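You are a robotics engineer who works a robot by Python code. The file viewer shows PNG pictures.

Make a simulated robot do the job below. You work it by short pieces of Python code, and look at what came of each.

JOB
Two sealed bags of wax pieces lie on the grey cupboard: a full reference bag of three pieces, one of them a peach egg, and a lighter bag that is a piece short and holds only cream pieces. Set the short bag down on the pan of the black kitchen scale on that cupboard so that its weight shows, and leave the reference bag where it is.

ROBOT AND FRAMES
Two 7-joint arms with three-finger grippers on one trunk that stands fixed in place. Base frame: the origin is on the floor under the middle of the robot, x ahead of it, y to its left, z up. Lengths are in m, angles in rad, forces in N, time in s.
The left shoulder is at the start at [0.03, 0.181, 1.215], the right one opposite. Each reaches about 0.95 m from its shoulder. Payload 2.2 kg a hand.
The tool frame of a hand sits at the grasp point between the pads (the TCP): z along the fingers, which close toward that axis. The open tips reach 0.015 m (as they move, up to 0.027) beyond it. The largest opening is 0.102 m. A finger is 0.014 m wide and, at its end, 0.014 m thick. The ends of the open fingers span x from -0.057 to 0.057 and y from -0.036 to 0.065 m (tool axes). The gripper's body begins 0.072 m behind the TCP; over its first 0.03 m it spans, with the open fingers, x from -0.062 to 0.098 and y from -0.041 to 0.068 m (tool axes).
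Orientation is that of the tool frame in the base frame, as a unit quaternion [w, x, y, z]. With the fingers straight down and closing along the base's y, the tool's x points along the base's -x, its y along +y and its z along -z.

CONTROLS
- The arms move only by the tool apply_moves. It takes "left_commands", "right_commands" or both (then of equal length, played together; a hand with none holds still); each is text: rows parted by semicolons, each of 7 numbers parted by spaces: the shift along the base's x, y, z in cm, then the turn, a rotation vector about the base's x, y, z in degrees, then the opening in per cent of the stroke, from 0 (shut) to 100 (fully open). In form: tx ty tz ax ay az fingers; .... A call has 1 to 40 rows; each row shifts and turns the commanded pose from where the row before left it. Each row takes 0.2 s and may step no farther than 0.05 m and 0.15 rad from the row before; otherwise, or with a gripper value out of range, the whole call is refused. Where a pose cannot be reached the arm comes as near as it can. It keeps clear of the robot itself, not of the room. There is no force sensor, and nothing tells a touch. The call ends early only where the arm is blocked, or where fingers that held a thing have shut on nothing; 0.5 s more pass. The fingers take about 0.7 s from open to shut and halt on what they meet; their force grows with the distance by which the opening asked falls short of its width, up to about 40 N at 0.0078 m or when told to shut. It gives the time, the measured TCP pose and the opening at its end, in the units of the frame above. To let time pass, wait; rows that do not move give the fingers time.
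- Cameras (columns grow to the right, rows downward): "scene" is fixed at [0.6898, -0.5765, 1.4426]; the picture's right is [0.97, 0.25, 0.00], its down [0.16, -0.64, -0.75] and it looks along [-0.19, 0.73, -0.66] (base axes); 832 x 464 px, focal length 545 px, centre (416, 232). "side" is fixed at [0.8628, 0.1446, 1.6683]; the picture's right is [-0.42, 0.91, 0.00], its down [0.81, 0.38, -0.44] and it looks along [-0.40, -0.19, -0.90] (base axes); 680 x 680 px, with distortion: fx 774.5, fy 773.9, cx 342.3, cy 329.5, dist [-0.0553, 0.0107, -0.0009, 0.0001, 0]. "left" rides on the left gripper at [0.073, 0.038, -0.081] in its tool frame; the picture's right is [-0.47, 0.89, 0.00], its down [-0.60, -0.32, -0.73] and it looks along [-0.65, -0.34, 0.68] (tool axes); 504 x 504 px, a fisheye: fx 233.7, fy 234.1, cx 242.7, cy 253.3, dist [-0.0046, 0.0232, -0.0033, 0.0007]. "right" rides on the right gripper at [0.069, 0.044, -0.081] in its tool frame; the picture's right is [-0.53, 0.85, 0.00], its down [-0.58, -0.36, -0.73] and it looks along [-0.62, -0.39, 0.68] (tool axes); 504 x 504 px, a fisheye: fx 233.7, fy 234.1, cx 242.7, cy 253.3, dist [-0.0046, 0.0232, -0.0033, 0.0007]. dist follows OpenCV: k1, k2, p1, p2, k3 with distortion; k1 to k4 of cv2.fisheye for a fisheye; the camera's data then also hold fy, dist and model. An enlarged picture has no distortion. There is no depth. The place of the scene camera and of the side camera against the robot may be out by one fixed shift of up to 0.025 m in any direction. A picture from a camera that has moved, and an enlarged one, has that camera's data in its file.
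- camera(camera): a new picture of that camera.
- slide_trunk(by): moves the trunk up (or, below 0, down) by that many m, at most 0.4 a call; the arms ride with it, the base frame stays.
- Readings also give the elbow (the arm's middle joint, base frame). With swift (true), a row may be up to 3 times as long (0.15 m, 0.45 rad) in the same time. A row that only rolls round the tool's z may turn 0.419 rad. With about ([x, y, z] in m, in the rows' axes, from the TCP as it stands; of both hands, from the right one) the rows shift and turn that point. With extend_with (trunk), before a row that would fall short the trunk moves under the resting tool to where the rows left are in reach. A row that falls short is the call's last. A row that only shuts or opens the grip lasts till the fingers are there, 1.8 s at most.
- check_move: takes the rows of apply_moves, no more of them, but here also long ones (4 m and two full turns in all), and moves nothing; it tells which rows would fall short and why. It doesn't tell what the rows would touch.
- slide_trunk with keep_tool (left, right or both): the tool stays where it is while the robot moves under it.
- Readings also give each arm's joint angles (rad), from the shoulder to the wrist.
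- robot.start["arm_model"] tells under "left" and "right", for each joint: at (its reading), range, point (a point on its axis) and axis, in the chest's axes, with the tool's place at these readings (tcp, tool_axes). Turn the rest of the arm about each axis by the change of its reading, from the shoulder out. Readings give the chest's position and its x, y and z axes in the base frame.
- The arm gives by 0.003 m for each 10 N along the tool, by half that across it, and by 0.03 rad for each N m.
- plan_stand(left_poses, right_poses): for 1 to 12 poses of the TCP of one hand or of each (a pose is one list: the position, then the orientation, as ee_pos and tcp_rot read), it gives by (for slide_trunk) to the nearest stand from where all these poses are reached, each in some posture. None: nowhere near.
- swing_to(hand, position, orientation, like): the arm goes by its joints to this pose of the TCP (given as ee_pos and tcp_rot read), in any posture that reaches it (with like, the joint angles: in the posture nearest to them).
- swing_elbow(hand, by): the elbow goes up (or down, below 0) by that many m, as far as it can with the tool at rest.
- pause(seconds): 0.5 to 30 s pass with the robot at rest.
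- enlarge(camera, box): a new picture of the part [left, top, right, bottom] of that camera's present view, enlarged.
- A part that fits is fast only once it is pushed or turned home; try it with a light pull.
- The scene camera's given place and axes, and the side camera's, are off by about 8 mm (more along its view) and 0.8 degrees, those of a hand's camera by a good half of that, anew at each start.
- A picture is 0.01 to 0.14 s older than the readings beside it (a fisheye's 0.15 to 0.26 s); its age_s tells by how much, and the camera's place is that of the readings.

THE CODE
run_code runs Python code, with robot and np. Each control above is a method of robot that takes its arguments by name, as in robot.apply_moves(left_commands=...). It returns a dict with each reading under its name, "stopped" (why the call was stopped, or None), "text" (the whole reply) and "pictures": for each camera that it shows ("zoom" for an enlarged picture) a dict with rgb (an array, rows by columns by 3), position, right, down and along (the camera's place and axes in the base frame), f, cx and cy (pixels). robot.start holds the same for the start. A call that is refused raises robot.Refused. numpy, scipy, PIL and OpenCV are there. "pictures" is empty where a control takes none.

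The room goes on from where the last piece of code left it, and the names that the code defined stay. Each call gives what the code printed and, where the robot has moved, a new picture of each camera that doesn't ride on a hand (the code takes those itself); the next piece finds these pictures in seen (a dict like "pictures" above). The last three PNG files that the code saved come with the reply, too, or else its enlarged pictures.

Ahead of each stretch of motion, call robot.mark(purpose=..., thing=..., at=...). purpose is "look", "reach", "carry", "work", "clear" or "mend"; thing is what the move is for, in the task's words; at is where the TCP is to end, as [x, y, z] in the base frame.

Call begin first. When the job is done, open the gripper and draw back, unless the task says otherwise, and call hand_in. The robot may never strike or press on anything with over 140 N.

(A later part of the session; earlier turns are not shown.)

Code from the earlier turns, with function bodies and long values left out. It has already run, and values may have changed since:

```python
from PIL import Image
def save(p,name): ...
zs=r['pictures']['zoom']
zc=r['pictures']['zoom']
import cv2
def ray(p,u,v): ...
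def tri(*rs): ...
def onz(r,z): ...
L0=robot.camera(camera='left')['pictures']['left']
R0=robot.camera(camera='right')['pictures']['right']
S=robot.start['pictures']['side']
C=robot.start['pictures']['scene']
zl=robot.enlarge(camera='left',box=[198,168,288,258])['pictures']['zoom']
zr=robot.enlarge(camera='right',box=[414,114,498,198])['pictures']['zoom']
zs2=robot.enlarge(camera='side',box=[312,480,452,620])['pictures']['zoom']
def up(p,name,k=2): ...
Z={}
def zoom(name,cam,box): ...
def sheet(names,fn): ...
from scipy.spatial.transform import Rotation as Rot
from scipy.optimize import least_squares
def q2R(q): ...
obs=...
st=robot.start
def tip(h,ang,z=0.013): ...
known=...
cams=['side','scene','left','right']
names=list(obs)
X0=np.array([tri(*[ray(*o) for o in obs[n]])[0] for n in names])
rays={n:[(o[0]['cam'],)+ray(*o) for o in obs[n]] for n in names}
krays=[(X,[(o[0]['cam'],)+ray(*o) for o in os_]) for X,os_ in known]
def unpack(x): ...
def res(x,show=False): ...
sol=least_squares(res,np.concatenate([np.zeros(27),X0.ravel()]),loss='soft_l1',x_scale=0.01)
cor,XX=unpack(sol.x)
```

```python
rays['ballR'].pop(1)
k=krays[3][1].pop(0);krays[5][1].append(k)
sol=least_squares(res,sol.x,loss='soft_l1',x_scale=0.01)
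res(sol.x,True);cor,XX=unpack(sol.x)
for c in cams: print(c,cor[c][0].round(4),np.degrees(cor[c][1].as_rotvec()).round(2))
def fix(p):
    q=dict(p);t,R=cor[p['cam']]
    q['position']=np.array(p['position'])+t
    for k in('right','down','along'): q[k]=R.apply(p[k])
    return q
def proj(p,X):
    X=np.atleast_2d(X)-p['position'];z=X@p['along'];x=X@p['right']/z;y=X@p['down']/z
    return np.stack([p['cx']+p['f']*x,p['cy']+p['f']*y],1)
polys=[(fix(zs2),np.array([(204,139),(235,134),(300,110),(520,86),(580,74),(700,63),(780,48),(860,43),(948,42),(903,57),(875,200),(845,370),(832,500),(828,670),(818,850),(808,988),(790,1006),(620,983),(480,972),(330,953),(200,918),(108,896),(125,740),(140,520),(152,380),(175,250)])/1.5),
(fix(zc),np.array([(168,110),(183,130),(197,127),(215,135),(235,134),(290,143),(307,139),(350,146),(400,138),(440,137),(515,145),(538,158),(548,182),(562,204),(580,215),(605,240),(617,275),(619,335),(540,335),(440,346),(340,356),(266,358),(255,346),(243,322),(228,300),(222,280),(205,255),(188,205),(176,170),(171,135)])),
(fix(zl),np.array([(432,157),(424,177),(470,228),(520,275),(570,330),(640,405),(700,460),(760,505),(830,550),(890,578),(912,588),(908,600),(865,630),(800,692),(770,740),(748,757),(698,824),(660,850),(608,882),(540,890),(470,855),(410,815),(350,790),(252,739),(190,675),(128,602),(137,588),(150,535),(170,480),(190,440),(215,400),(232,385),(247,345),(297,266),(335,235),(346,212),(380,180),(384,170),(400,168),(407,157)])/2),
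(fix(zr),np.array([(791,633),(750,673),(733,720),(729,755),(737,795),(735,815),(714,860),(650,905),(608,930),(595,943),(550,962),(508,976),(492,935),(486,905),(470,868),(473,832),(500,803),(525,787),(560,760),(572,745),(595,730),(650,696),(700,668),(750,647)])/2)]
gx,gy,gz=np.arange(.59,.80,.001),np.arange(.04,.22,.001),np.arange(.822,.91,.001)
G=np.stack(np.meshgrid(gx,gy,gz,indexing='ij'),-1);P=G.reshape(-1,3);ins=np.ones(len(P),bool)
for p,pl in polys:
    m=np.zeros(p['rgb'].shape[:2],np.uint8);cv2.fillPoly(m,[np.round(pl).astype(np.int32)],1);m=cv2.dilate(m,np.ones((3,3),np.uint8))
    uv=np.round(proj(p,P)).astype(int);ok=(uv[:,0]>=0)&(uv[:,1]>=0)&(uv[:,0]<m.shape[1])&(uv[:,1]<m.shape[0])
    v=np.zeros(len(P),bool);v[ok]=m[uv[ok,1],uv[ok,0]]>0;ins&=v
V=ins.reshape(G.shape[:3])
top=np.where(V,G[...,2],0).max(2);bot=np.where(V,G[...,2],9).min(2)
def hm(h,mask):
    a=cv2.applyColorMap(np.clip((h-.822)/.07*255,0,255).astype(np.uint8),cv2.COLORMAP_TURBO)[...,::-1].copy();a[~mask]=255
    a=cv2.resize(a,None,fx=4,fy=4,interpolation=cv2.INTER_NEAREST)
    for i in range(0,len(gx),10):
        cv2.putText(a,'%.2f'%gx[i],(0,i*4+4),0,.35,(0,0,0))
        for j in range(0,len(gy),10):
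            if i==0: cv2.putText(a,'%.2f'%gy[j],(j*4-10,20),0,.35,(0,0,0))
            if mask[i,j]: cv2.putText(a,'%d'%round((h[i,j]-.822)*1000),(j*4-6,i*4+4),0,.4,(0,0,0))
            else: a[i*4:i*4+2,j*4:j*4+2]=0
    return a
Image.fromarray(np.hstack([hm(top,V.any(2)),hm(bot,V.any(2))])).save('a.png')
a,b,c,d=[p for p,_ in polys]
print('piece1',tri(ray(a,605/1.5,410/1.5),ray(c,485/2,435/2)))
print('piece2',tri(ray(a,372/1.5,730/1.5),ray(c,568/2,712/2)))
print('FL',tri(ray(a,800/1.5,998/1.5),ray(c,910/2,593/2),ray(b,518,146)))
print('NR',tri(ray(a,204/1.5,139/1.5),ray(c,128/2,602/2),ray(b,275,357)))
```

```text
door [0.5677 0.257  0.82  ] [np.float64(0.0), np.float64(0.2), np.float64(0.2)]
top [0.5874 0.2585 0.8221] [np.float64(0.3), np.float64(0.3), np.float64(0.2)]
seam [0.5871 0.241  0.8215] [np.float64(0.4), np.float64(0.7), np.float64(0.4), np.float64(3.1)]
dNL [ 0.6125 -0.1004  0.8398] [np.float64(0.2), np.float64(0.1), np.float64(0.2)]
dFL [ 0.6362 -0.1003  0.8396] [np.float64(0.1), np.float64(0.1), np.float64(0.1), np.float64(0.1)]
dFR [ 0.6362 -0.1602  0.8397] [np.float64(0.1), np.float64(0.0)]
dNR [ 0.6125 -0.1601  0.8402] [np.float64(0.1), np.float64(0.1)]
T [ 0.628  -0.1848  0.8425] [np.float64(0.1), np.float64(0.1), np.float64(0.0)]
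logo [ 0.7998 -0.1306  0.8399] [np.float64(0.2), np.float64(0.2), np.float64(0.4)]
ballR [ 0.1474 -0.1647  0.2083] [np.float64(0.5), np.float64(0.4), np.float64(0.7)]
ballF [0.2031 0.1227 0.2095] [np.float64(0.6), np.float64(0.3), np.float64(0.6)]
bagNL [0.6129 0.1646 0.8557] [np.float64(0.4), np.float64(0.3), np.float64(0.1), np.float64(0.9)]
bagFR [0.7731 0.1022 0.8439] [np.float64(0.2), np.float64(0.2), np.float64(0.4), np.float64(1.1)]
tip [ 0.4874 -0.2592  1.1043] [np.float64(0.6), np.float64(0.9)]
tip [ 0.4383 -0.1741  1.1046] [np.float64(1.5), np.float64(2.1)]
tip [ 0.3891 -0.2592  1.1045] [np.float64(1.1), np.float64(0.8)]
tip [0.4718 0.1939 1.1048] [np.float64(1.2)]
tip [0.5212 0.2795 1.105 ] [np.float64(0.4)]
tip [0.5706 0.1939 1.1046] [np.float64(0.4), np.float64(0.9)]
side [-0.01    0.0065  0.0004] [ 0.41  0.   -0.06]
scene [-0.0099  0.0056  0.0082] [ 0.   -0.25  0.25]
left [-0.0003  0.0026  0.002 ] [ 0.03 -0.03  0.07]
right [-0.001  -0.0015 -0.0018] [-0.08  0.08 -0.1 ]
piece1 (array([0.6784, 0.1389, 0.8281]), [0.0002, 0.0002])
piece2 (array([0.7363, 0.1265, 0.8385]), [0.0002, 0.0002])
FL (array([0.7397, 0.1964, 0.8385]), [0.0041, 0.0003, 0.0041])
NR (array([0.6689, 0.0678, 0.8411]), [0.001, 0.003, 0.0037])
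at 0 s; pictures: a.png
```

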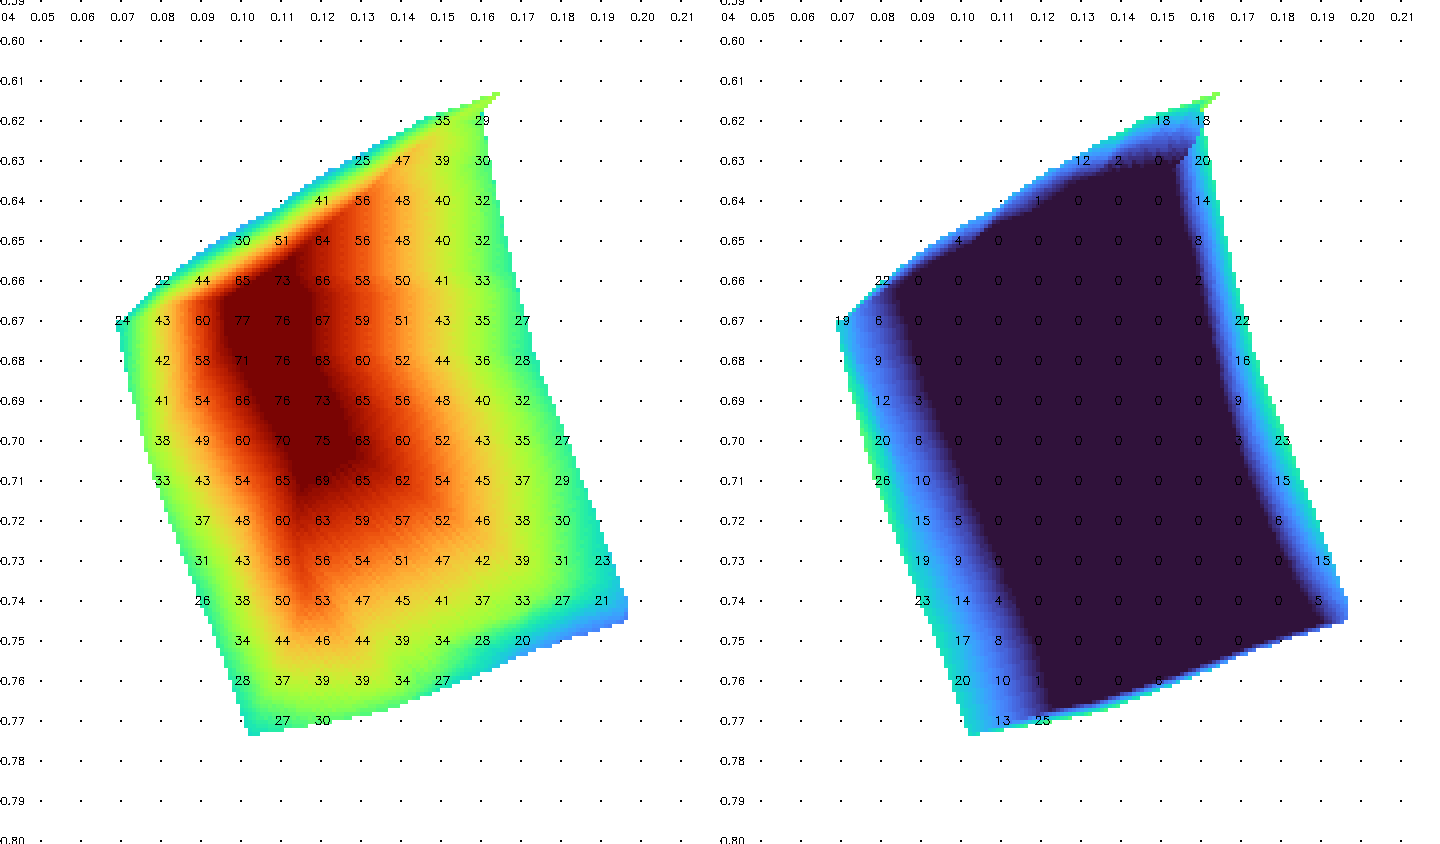

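```python
Sf,Cf,Lf,Rf=fix(S),fix(C),fix(L0),fix(R0)
print('fan hub',tri(ray(Lf,511/2,745/2),ray(Rf,972/2,625/2)))
print('fan knob',tri(ray(Lf,503/2,574/2),ray(Rf,873/2,484/2),ray(Cf,660,280)))
print('rim top',tri(ray(Sf,40,568),ray(Cf,795,50)))
for uv in [(148,348),(273,402),(178,582),(44,512)]: print('pan corner',onz(ray(Sf,*uv),0.840))
Rdown=q2R([0,0,1,0])
def R2q(R): x,y,z,w=R.as_quat();return [float(w),float(x),float(y),float(z)]
def ori(yaw,lean=0,dirn=0):
    # lean: fingertips point outward toward base heading dirn
    ax=np.array([np.sin(np.radians(dirn)),-np.cos(np.radians(dirn)),0])
    return Rot.from_rotvec(ax*np.radians(lean))*Rot.from_euler('z',yaw,degrees=True)*Rdown
for lean in (0,5,10,15,20):
    g=[0.69,0.125,0.84]+R2q(ori(-13,lean,17)); p=[0.715,-0.132,0.87]+R2q(ori(-40,lean,-10))
    for h in('left','right'):
        print(lean,h,[robot.plan_stand(**{h+'_poses':ps})['text'][:90] for ps in ([g],[p],[g,p])])
```

```text
fan hub (array([0.8767, 0.0671, 1.0869]), [0.0021, 0.0021])
fan knob (array([0.8899, 0.0575, 0.8682]), [0.0046, 0.0037, 0.0016])
rim top (array([ 0.8753, -0.0233,  1.251 ]), [0.015, 0.015])
pan corner [ 0.6025 -0.2122  0.84  ]
pan corner [ 0.6001 -0.0477  0.84  ]
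pan corner [ 0.819  -0.0461  0.84  ]
pan corner [ 0.8181 -0.2134  0.84  ]
0 left ['by: -0.1', 'by: None', 'by: None']
0 right ['by: None', 'by: -0.1', 'by: None']
5 left ['by: -0.1', 'by: None', 'by: None']
5 right ['by: None', 'by: -0.1', 'by: None']
10 left ['by: -0.1', 'by: None', 'by: None']
10 right ['by: None', 'by: -0.1', 'by: None']
15 left ['by: -0.1', 'by: None', 'by: None']
15 right ['by: -0.1', 'by: -0.1', 'by: -0.1']
20 left ['by: -0.1', 'by: -0.1', 'by: -0.1']
20 right ['by: -0.1', 'by: -0.1', 'by: -0.1']
at 0 s; pictures: scene, side
```

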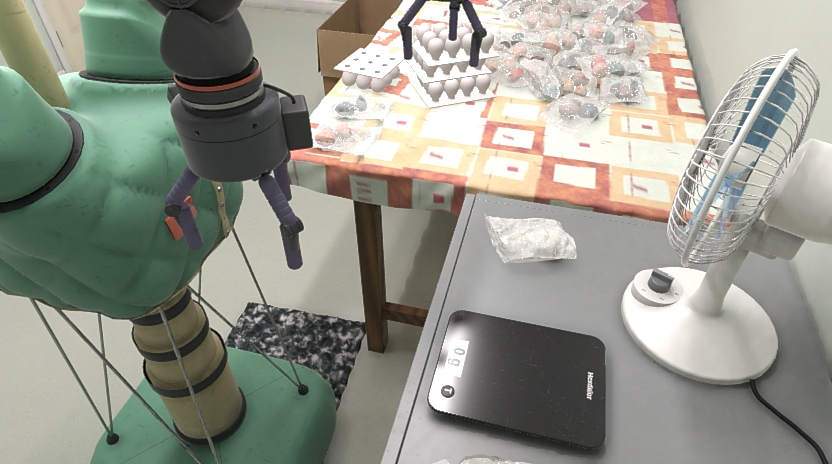

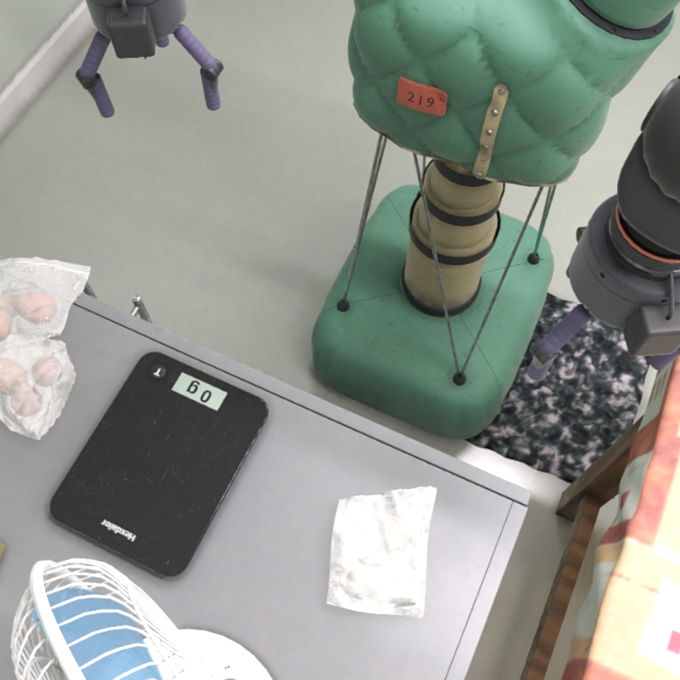

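```python
last=robot.start
def rows_from(poses,p0=None,R0_=None):
    p=np.array(last['left_ee_pos']) if p0 is None else np.array(p0);R=q2R(last['left_tcp_rot']) if R0_ is None else R0_
    out=[]
    for P,Q,g in poses:
        d=(np.array(P)-p)*100;a=np.degrees((Q*R.inv()).as_rotvec())
        out.append('%.3f %.3f %.3f %.3f %.3f %.3f %.1f'%(*d,*a,g));p=np.array(P);R=Q
    return '; '.join(out)
def bez(ctrl,R1,n,g,g0=None):
    from math import comb
    pts=[np.array(last['left_ee_pos'])]+[np.array(c) for c in ctrl];Ra=q2R(last['left_tcp_rot']);rv=(R1*Ra.inv()).as_rotvec();m=len(pts)-1;out=[]
    for i in range(1,n+1):
        t=i/n;s=t*t*(3-2*t)
        out.append((sum(comb(m,k)*s**k*(1-s)**(m-k)*pts[k] for k in range(m+1)),Rot.from_rotvec(rv*s)*Ra,g if g0 is None else g0+(g-g0)*t))
    return out
def go(poses):
    global last
    last=robot.apply_moves(left_commands=rows_from(poses));print(last['text']);return last
Rg=ori(-13);pre=[0.690,0.1245,0.882]
robot.mark(purpose='reach',thing='short bag',at=[0.690,0.1245,0.841])
last=robot.slide_trunk(by=-0.1);print(last['text'])
path=bez([[0.62,0.165,1.01],[0.69,0.1245,0.99],[0.69,0.1245,0.94],pre],Rg,11,100)
ck=robot.check_move(left_commands=rows_from(path));print(ck['text'])
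```

```text
time: 1.8
left_ee_pos: [0.5207, 0.2227, 1.0185]
left_tcp_rot: [0.0, 0.0, 1.0, 0.002]
left_grip_width: 0.1001
left_joint angles: [-0.012, 0.325, 0.216, 1.677, -0.429, 0.972, 0.264]
left_elbow: [0.2169, 0.2887, 1.4159]
right_ee_pos: [0.4385, -0.2293, 1.0189]
right_tcp_rot: [-0.001, 0.0, 1.0, 0.001]
right_grip_width: 0.0995
right_joint angles: [-0.005, -0.033, 0.522, 1.775, -0.442, 0.929, 0.281]
right_elbow: [0.1459, -0.2935, 1.4299]
trunk travel left (down, up): [-0.199, 0.341]
chest position: [0.0031, -0.0009, 1.1152]
chest axes: [[1.0, 0.0, -0.0025], [0.0, 1.0, 0.0013], [0.0025, -0.0013, 1.0]]
every row is in reach
at 2 s; pictures: scene, side
```

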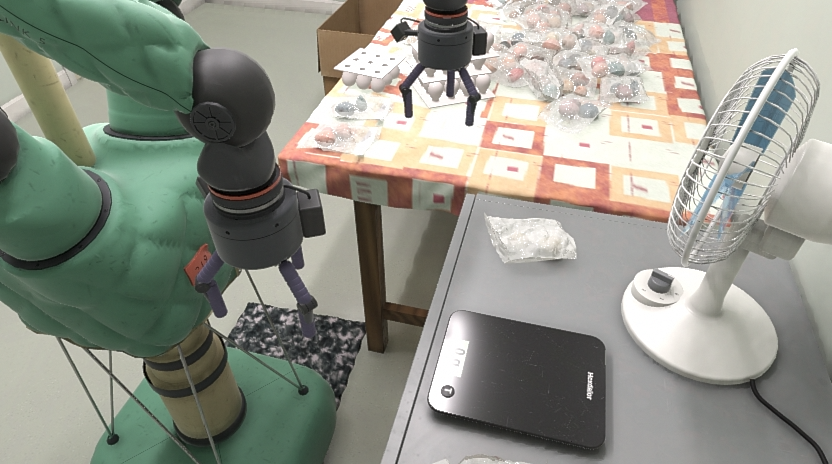

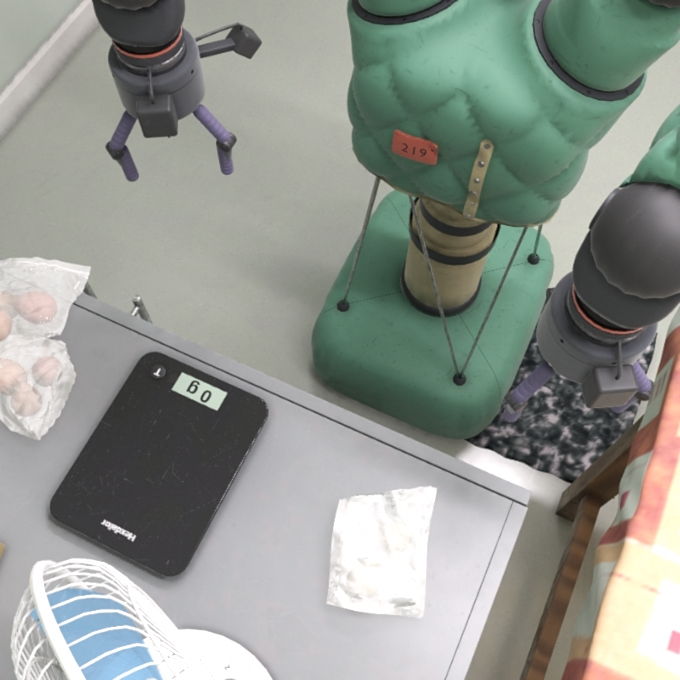

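```python
zoom('s_bag1','side',[312,480,452,620]);zoom('l_bag1','left',[185,195,300,310]);zoom('r_bag1','right',[425,130,504,209])
a=cv2.cvtColor(zs2['rgb'],cv2.COLOR_RGB2GRAY).astype(float);b=cv2.cvtColor(Z['s_bag1']['rgb'],cv2.COLOR_RGB2GRAY).astype(float)
Image.fromarray(np.clip(128+3*(b*a.mean()/b.mean()-a),0,255).astype(np.uint8)).save('a.png')
up(Z['l_bag1'],'b.png');up(Z['r_bag1'],'c.png')
```

```text
at 2 s; pictures: a.png, b.png, c.png
```

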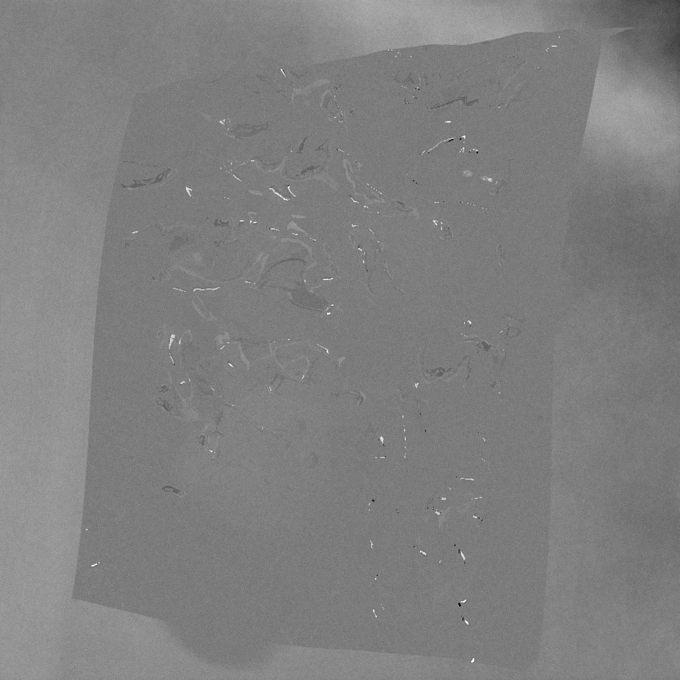

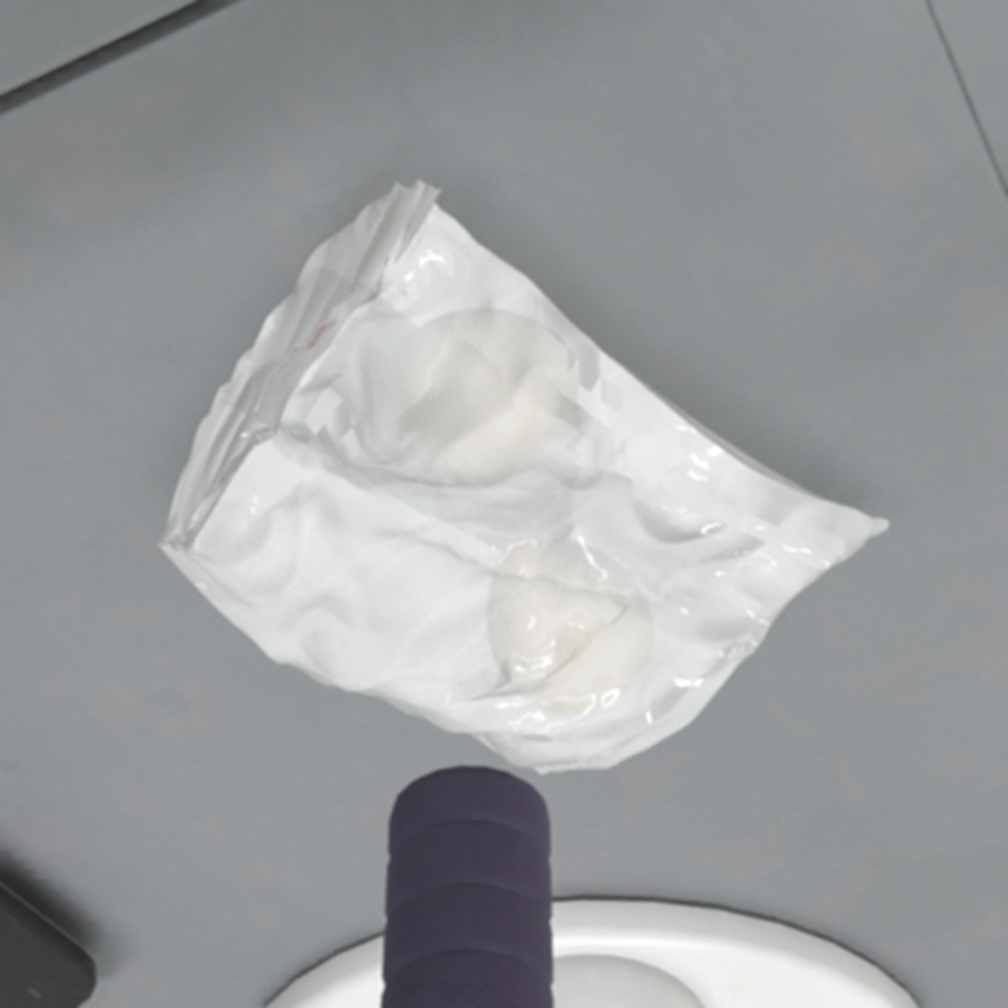

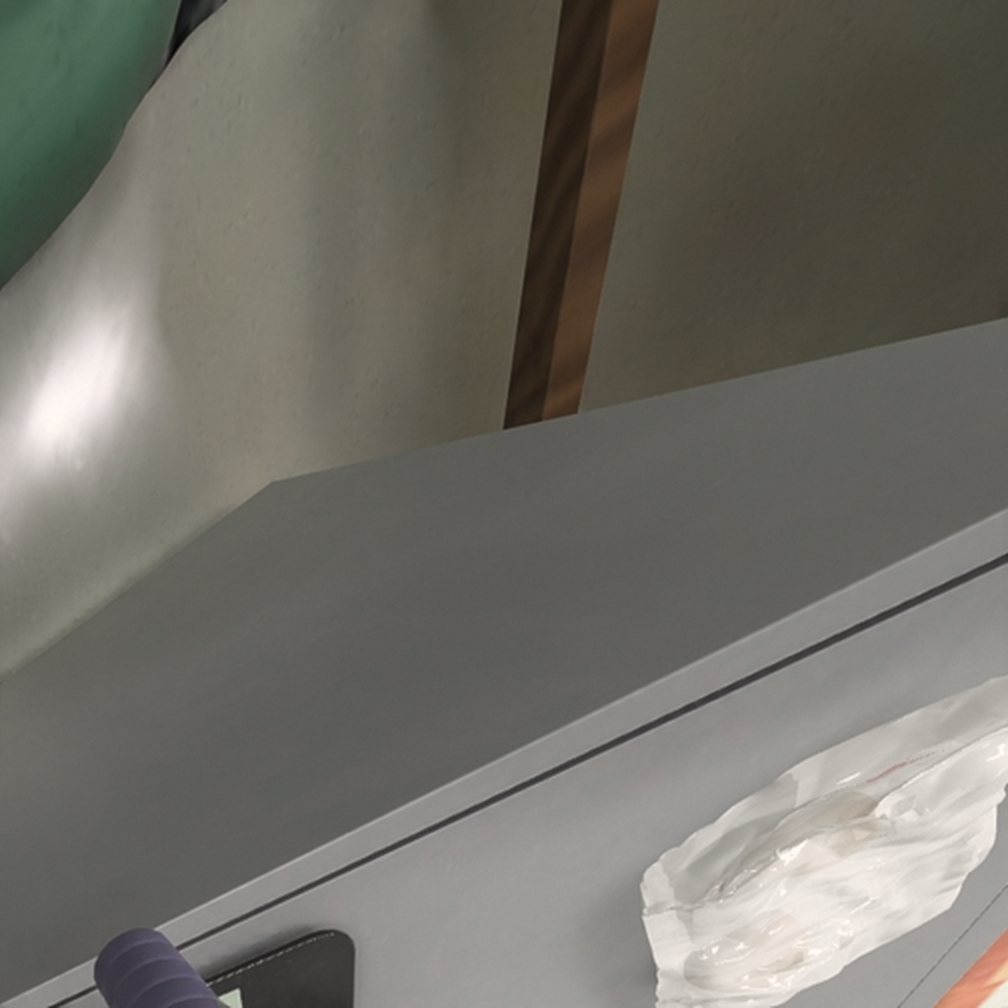

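```python
go(path)
L1=robot.camera(camera='left')['pictures']['left'];L1['cam']='left';up(L1,'a.png')
zoom('c_bag2','scene',[440,160,640,272]);up(Z['c_bag2'],'b.png',1.5)
zoom('r_bag2','right',[430,160,504,234]);up(Z['r_bag2'],'c.png')
```

```text
time: 5.2
left_ee_pos: [0.6883, 0.1246, 0.8812]
left_tcp_rot: [-0.002, 0.113, 0.994, -0.004]
left_grip_width: 0.1001
left_joint angles: [-0.075, 1.03, 0.127, 0.993, -0.394, 1.054, 0.054]
left_elbow: [0.3743, 0.2046, 1.2504]
right_ee_pos: [0.4383, -0.2291, 1.0182]
right_tcp_rot: [-0.001, 0.0, 1.0, 0.001]
right_grip_width: 0.0995
right_joint angles: [-0.003, -0.035, 0.524, 1.777, -0.443, 0.927, 0.281]
right_elbow: [0.1437, -0.2934, 1.4292]
left joints allow a turn about the tool's z of: [2.967, -2.967]
trunk travel left (down, up): [-0.199, 0.341]
chest position: [0.0044, -0.0019, 1.114]
chest axes: [[1.0, 0.0, -0.0033], [0.0, 1.0, 0.0017], [0.0033, -0.0017, 1.0]]
at 5 s; pictures: scene, side, a.png, b.png, c.png
```

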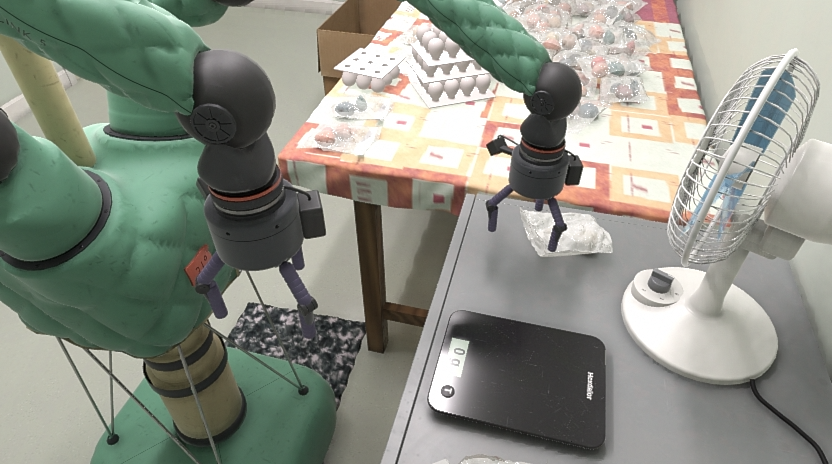

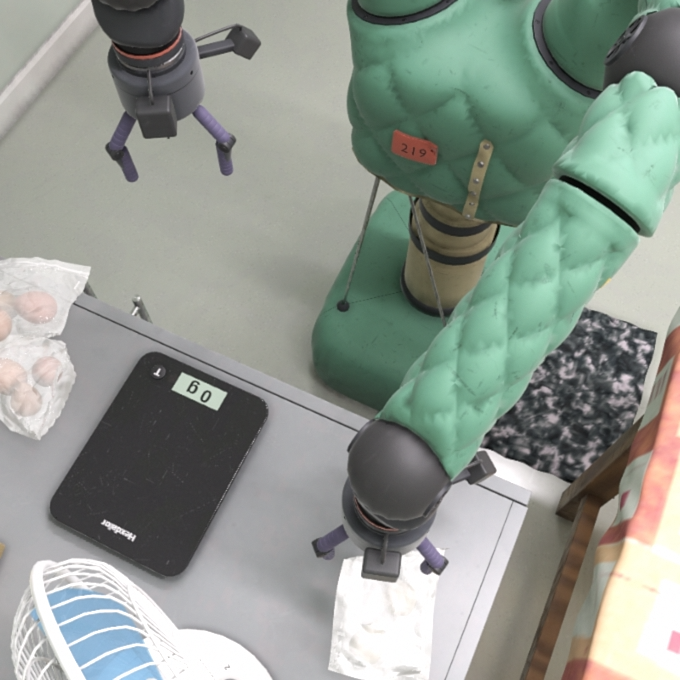

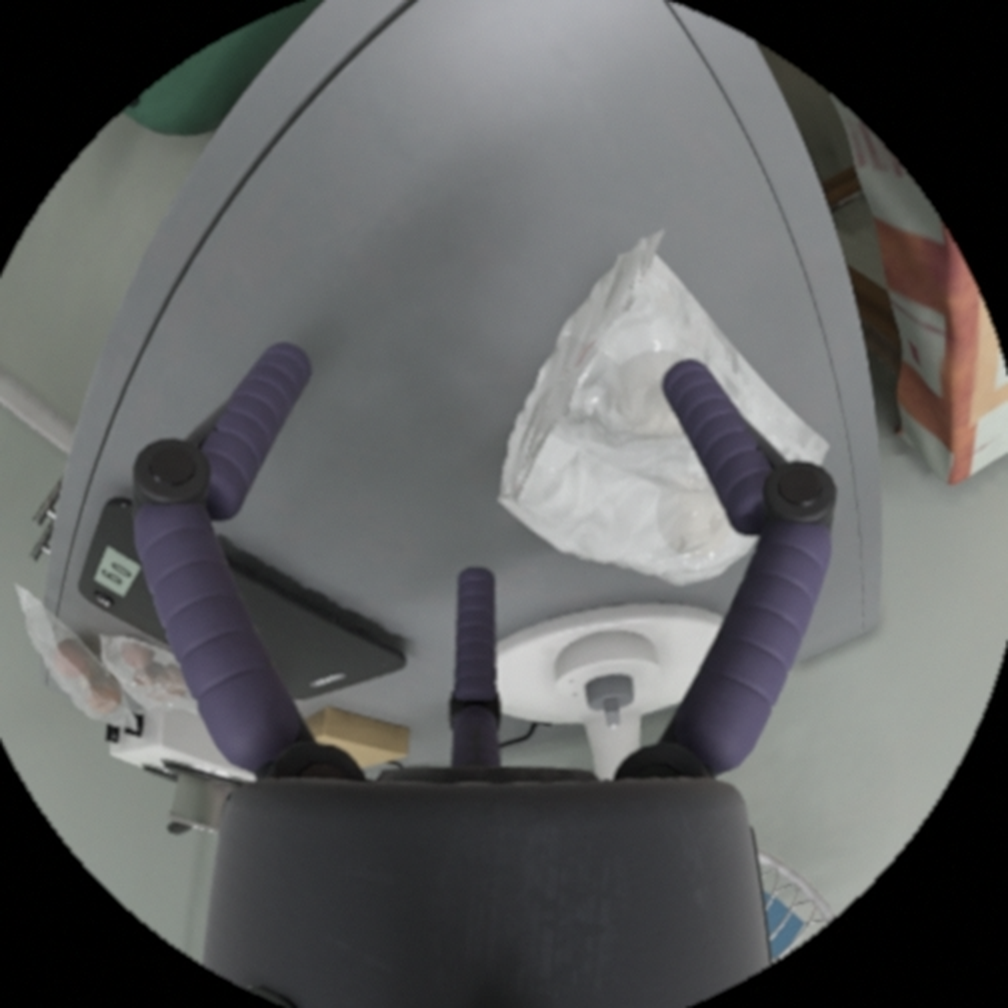

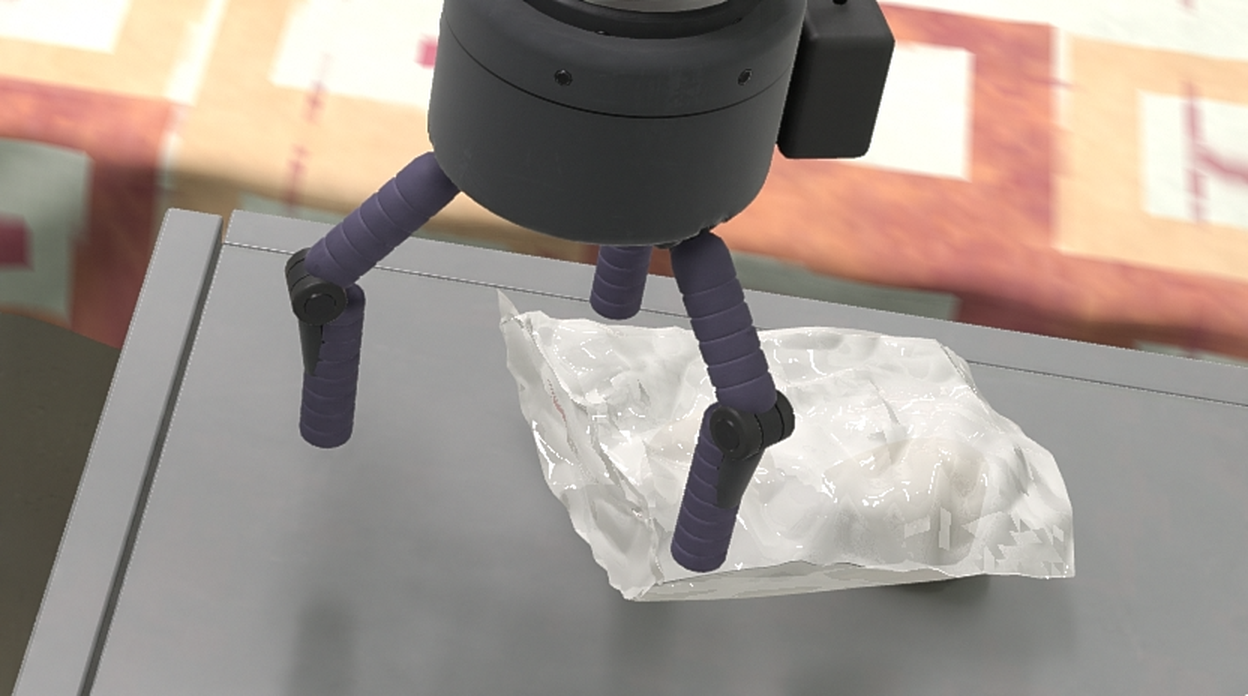

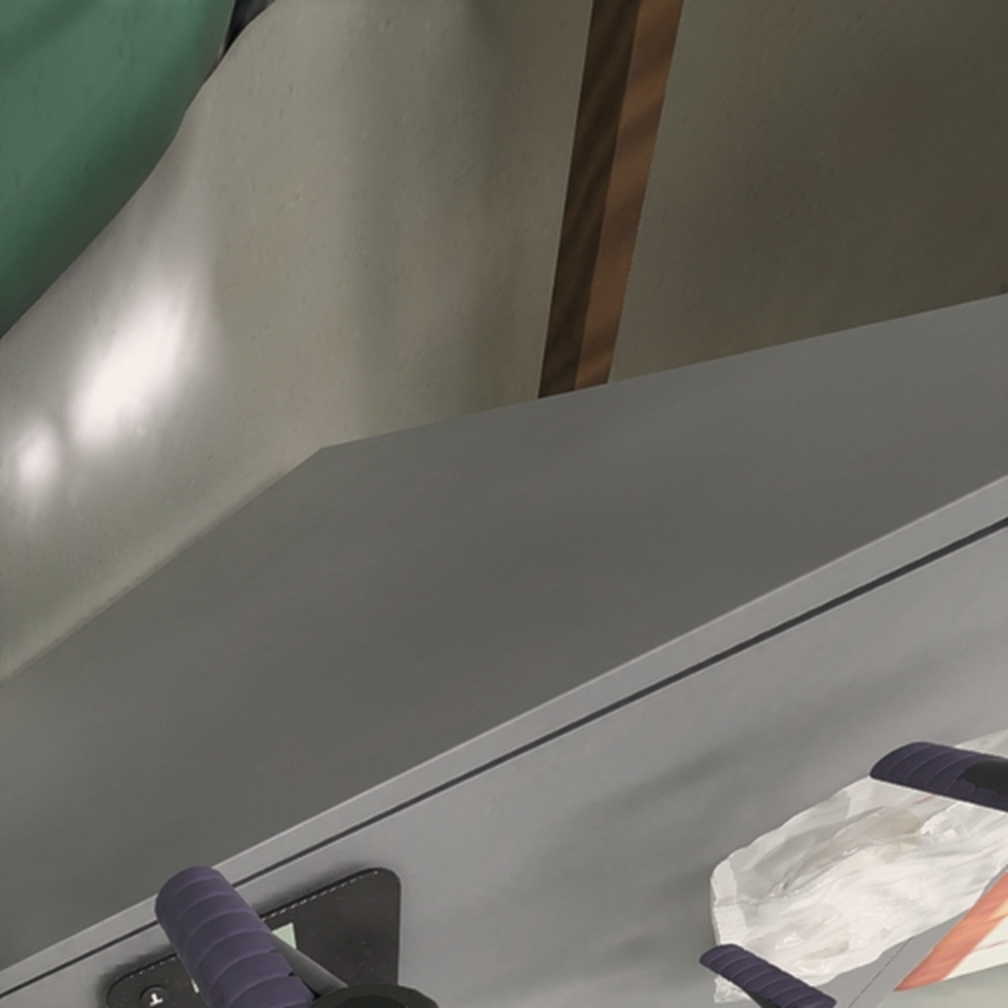

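```python
for P,Q,g in path: print(P.round(3))
zoom('s_bag2','side',[312,540,452,680]);up(Z['s_bag2'],'a.png',1.5)
zoom('l_bag2','left',[235,105,430,300]);up(Z['l_bag2'],'b.png')
zoom('c_bag2b','scene',[495,185,645,280]);up(Z['c_bag2b'],'c.png',1.5)
c2=fix(Z['c_bag2']);L1f=fix(L1)
print('NL',tri(ray(c2,498/1.5,288/1.5),ray(L1f,665/2,230/2)),onz(ray(c2,498/1.5,288/1.5),0.8557))
print('FR',tri(ray(c2,1074/1.5,576/1.5),ray(Sf,329,670)),onz(ray(c2,1074/1.5,576/1.5),0.8439))
```

```text
[0.53  0.217 1.018]
[0.554 0.203 1.015]
[0.586 0.184 1.01 ]
[0.621 0.165 1.   ]
[0.65  0.148 0.986]
[0.671 0.135 0.968]
[0.683 0.128 0.945]
[0.688 0.125 0.922]
[0.69  0.125 0.902]
[0.69  0.125 0.887]
[0.69  0.124 0.882]
NL (array([0.6705, 0.1972, 0.8559]), [0.0, 0.0]) [0.6705 0.1975 0.8557]
FR (array([0.8294, 0.1314, 0.8432]), [0.0001, 0.0001]) [0.8293 0.1306 0.8439]
at 5 s; pictures: a.png, b.png, c.png
```

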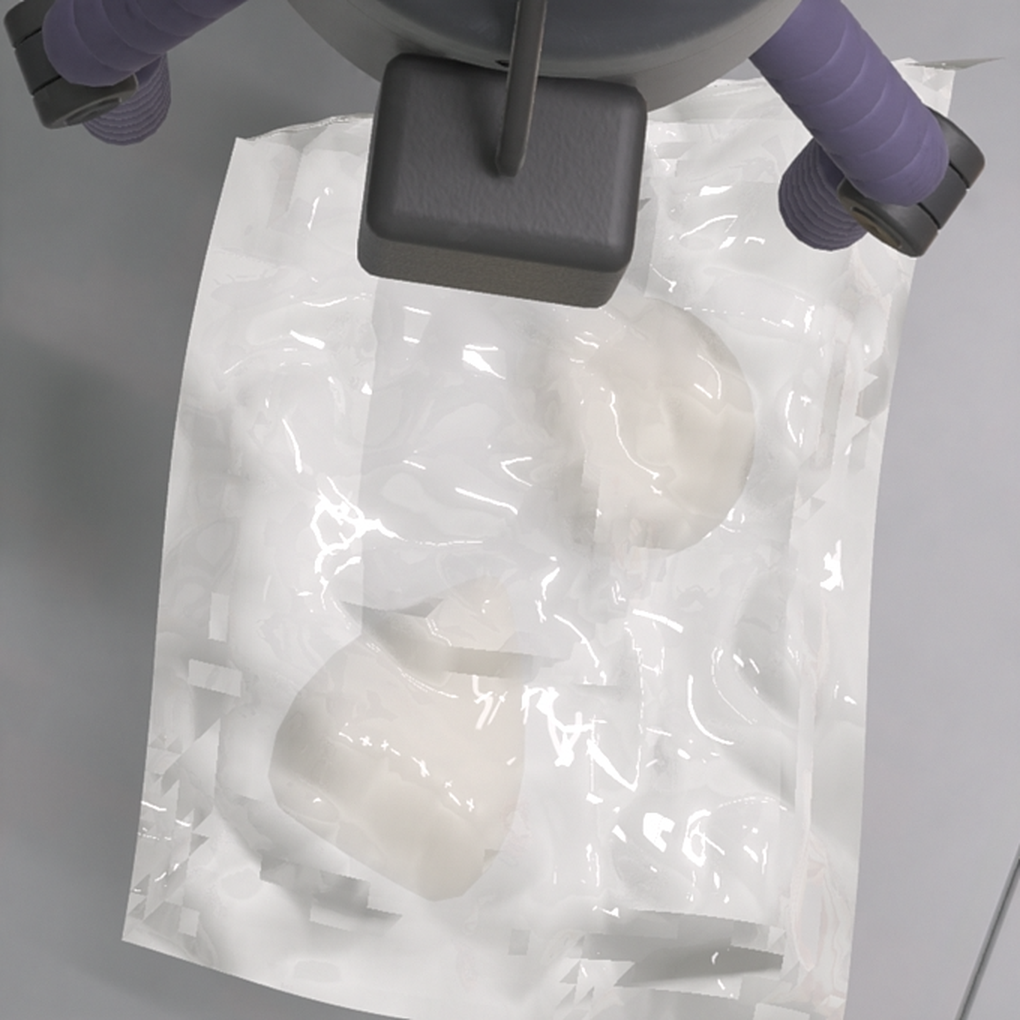

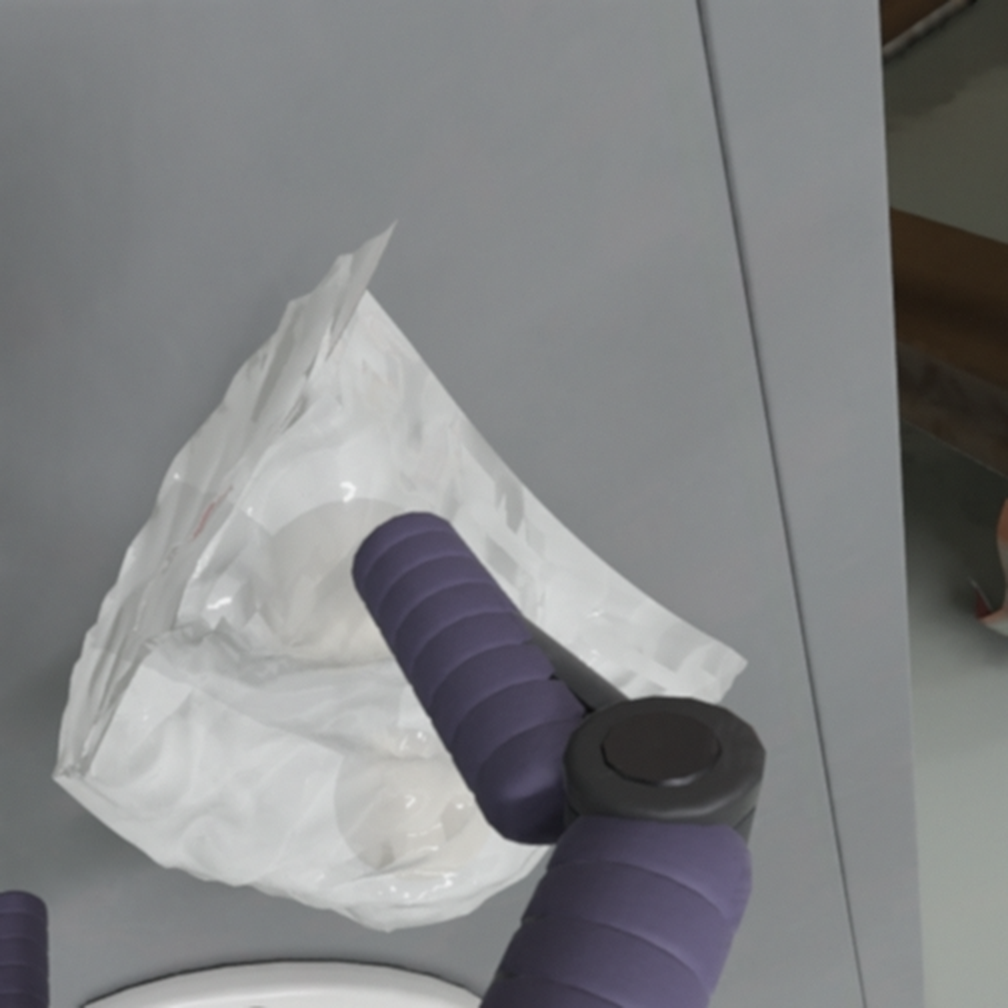

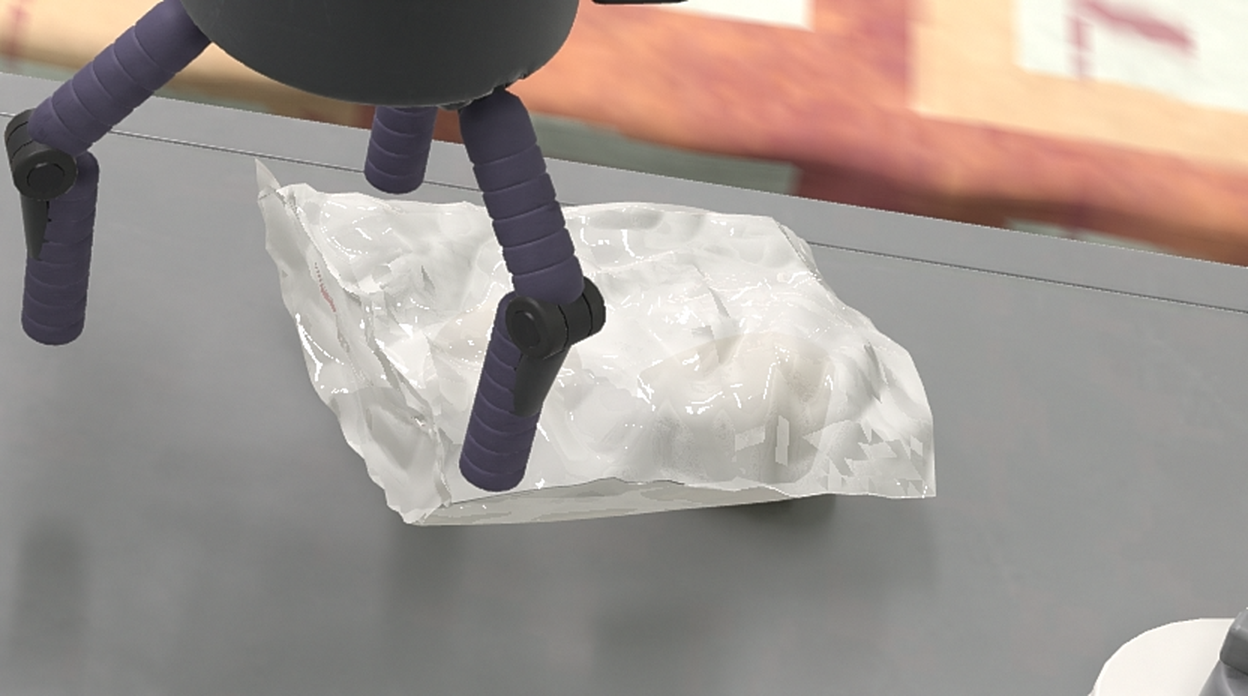

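```python
s2=fix(Z['s_bag2'])
left_e=np.array([onz(ray(s2,u/1.5,v/1.5),0.848) for u,v in [(955,70),(915,260),(895,350),(882,450),(874,550),(868,650),(864,750),(858,850),(850,960)]])[:,:2]
right_e=np.array([onz(ray(s2,u/1.5,v/1.5),0.846) for u,v in [(237,138),(208,250),(186,350),(173,450),(162,550),(155,650),(148,750),(135,850),(122,940)]])[:,:2]
print(left_e,right_e)
def tips(P,R,w=0.100,z=0.015):
    r=w/2+0.007
    return np.array([np.array(P)+R.apply([r*np.cos(np.radians(a)),r*np.sin(np.radians(a)),z]) for a in (90,210,330)]).round(4)
for lean in (0,3,5,7,9,11):
    R=ori(-14,lean,16);P=[0.745,0.155,0.845]
    ck=robot.check_move(left_commands=rows_from([([0.745,0.155,0.885],R,100),(P,R,100)]))
    print(lean,ck['text'][:300],tips(P,R).tolist())
```

```text
[[0.673  0.191 ]
 [0.7004 0.1956]
 [0.7131 0.1976]
 [0.7265 0.201 ]
 [0.7394 0.205 ]
 [0.7519 0.2091]
 [0.7642 0.2135]
 [0.7764 0.2175]
 [0.7897 0.2217]] [[0.7258 0.0998]
 [0.7418 0.1026]
 [0.7557 0.1056]
 [0.7688 0.1097]
 [0.7815 0.114 ]
 [0.7939 0.1187]
 [0.806  0.1234]
 [0.8183 0.1272]
 [0.8293 0.1305]]
0 every row is in reach [[0.7588, 0.2103, 0.83], [0.786, 0.1154, 0.83], [0.6902, 0.1393, 0.83]]
3 every row is in reach [[0.7595, 0.2105, 0.8315], [0.7867, 0.1156, 0.8315], [0.691, 0.1395, 0.827]]
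5 every row is in reach [[0.7599, 0.2106, 0.8325], [0.7872, 0.1157, 0.8325], [0.6917, 0.1397, 0.8251]]
7 every row is in reach [[0.7603, 0.2108, 0.8336], [0.7876, 0.1158, 0.8336], [0.6924, 0.1399, 0.8232]]
9 every row is in reach [[0.7607, 0.2109, 0.8346], [0.7879, 0.116, 0.8346], [0.6931, 0.1401, 0.8213]]
11 every row is in reach [[0.761, 0.211, 0.8357], [0.7883, 0.116, 0.8357], [0.694, 0.1404, 0.8194]]
at 5 s; pictures: scene, side
```

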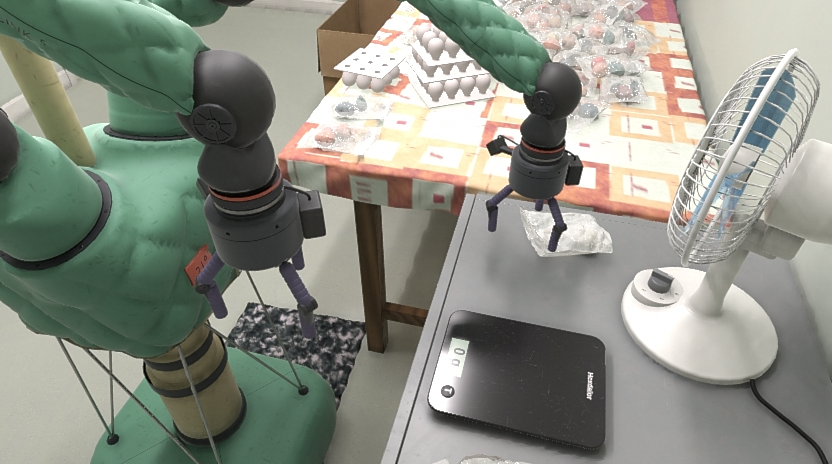

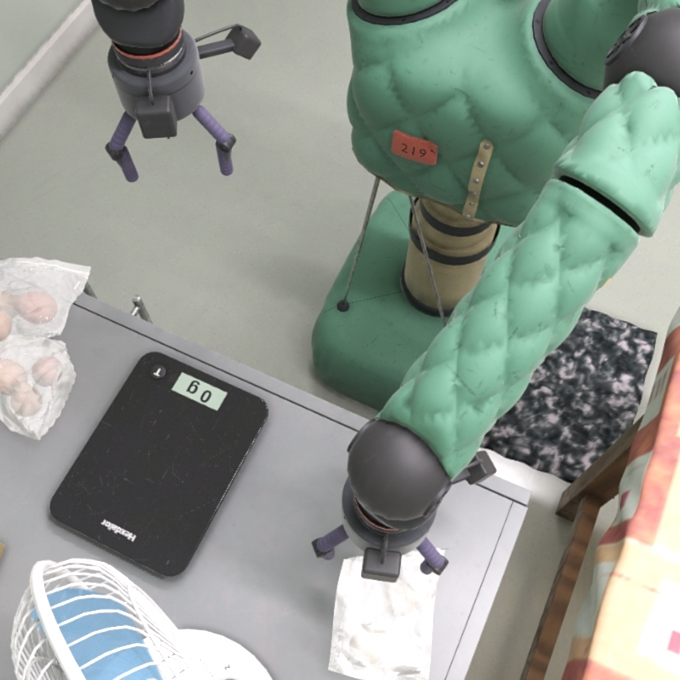

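```python
Rg=ori(-14,3,16);cxy=[0.742,0.1552]
robot.mark(purpose='reach',thing='short bag',at=cxy+[0.843])
go(bez([[0.705,0.134,0.897],cxy+[0.900],cxy+[0.876]],Rg,6,100))
def look(sb=[300,530,450,680],cb=[495,175,645,280]):
    global L1
    L1=robot.camera(camera='left')['pictures']['left'];L1['cam']='left';up(L1,'a.png')
    up(zoom('c_now','scene',cb),'b.png',1.5);up(zoom('s_now','side',sb),'c.png',1.5)
look()
```

```text
time: 7.0
left_ee_pos: [0.7414, 0.157, 0.8777]
left_tcp_rot: [0.024, 0.122, 0.992, 0.012]
left_grip_width: 0.1001
left_joint angles: [-0.033, 1.218, 0.026, 0.74, -0.407, 1.145, -0.054]
left_elbow: [0.3971, 0.1985, 1.2019]
right_ee_pos: [0.4383, -0.2292, 1.0182]
right_tcp_rot: [-0.001, 0.0, 1.0, 0.001]
right_grip_width: 0.0995
right_joint angles: [-0.003, -0.035, 0.524, 1.777, -0.443, 0.927, 0.281]
right_elbow: [0.1433, -0.2947, 1.4287]
left joints allow a turn about the tool's z of: [2.793, -2.967]
trunk travel left (down, up): [-0.199, 0.341]
chest position: [0.0046, -0.0018, 1.114]
chest axes: [[1.0, 0.0, -0.0035], [0.0, 1.0, 0.0016], [0.0035, -0.0016, 1.0]]
at 7 s; pictures: scene, side, a.png, b.png, c.png
```

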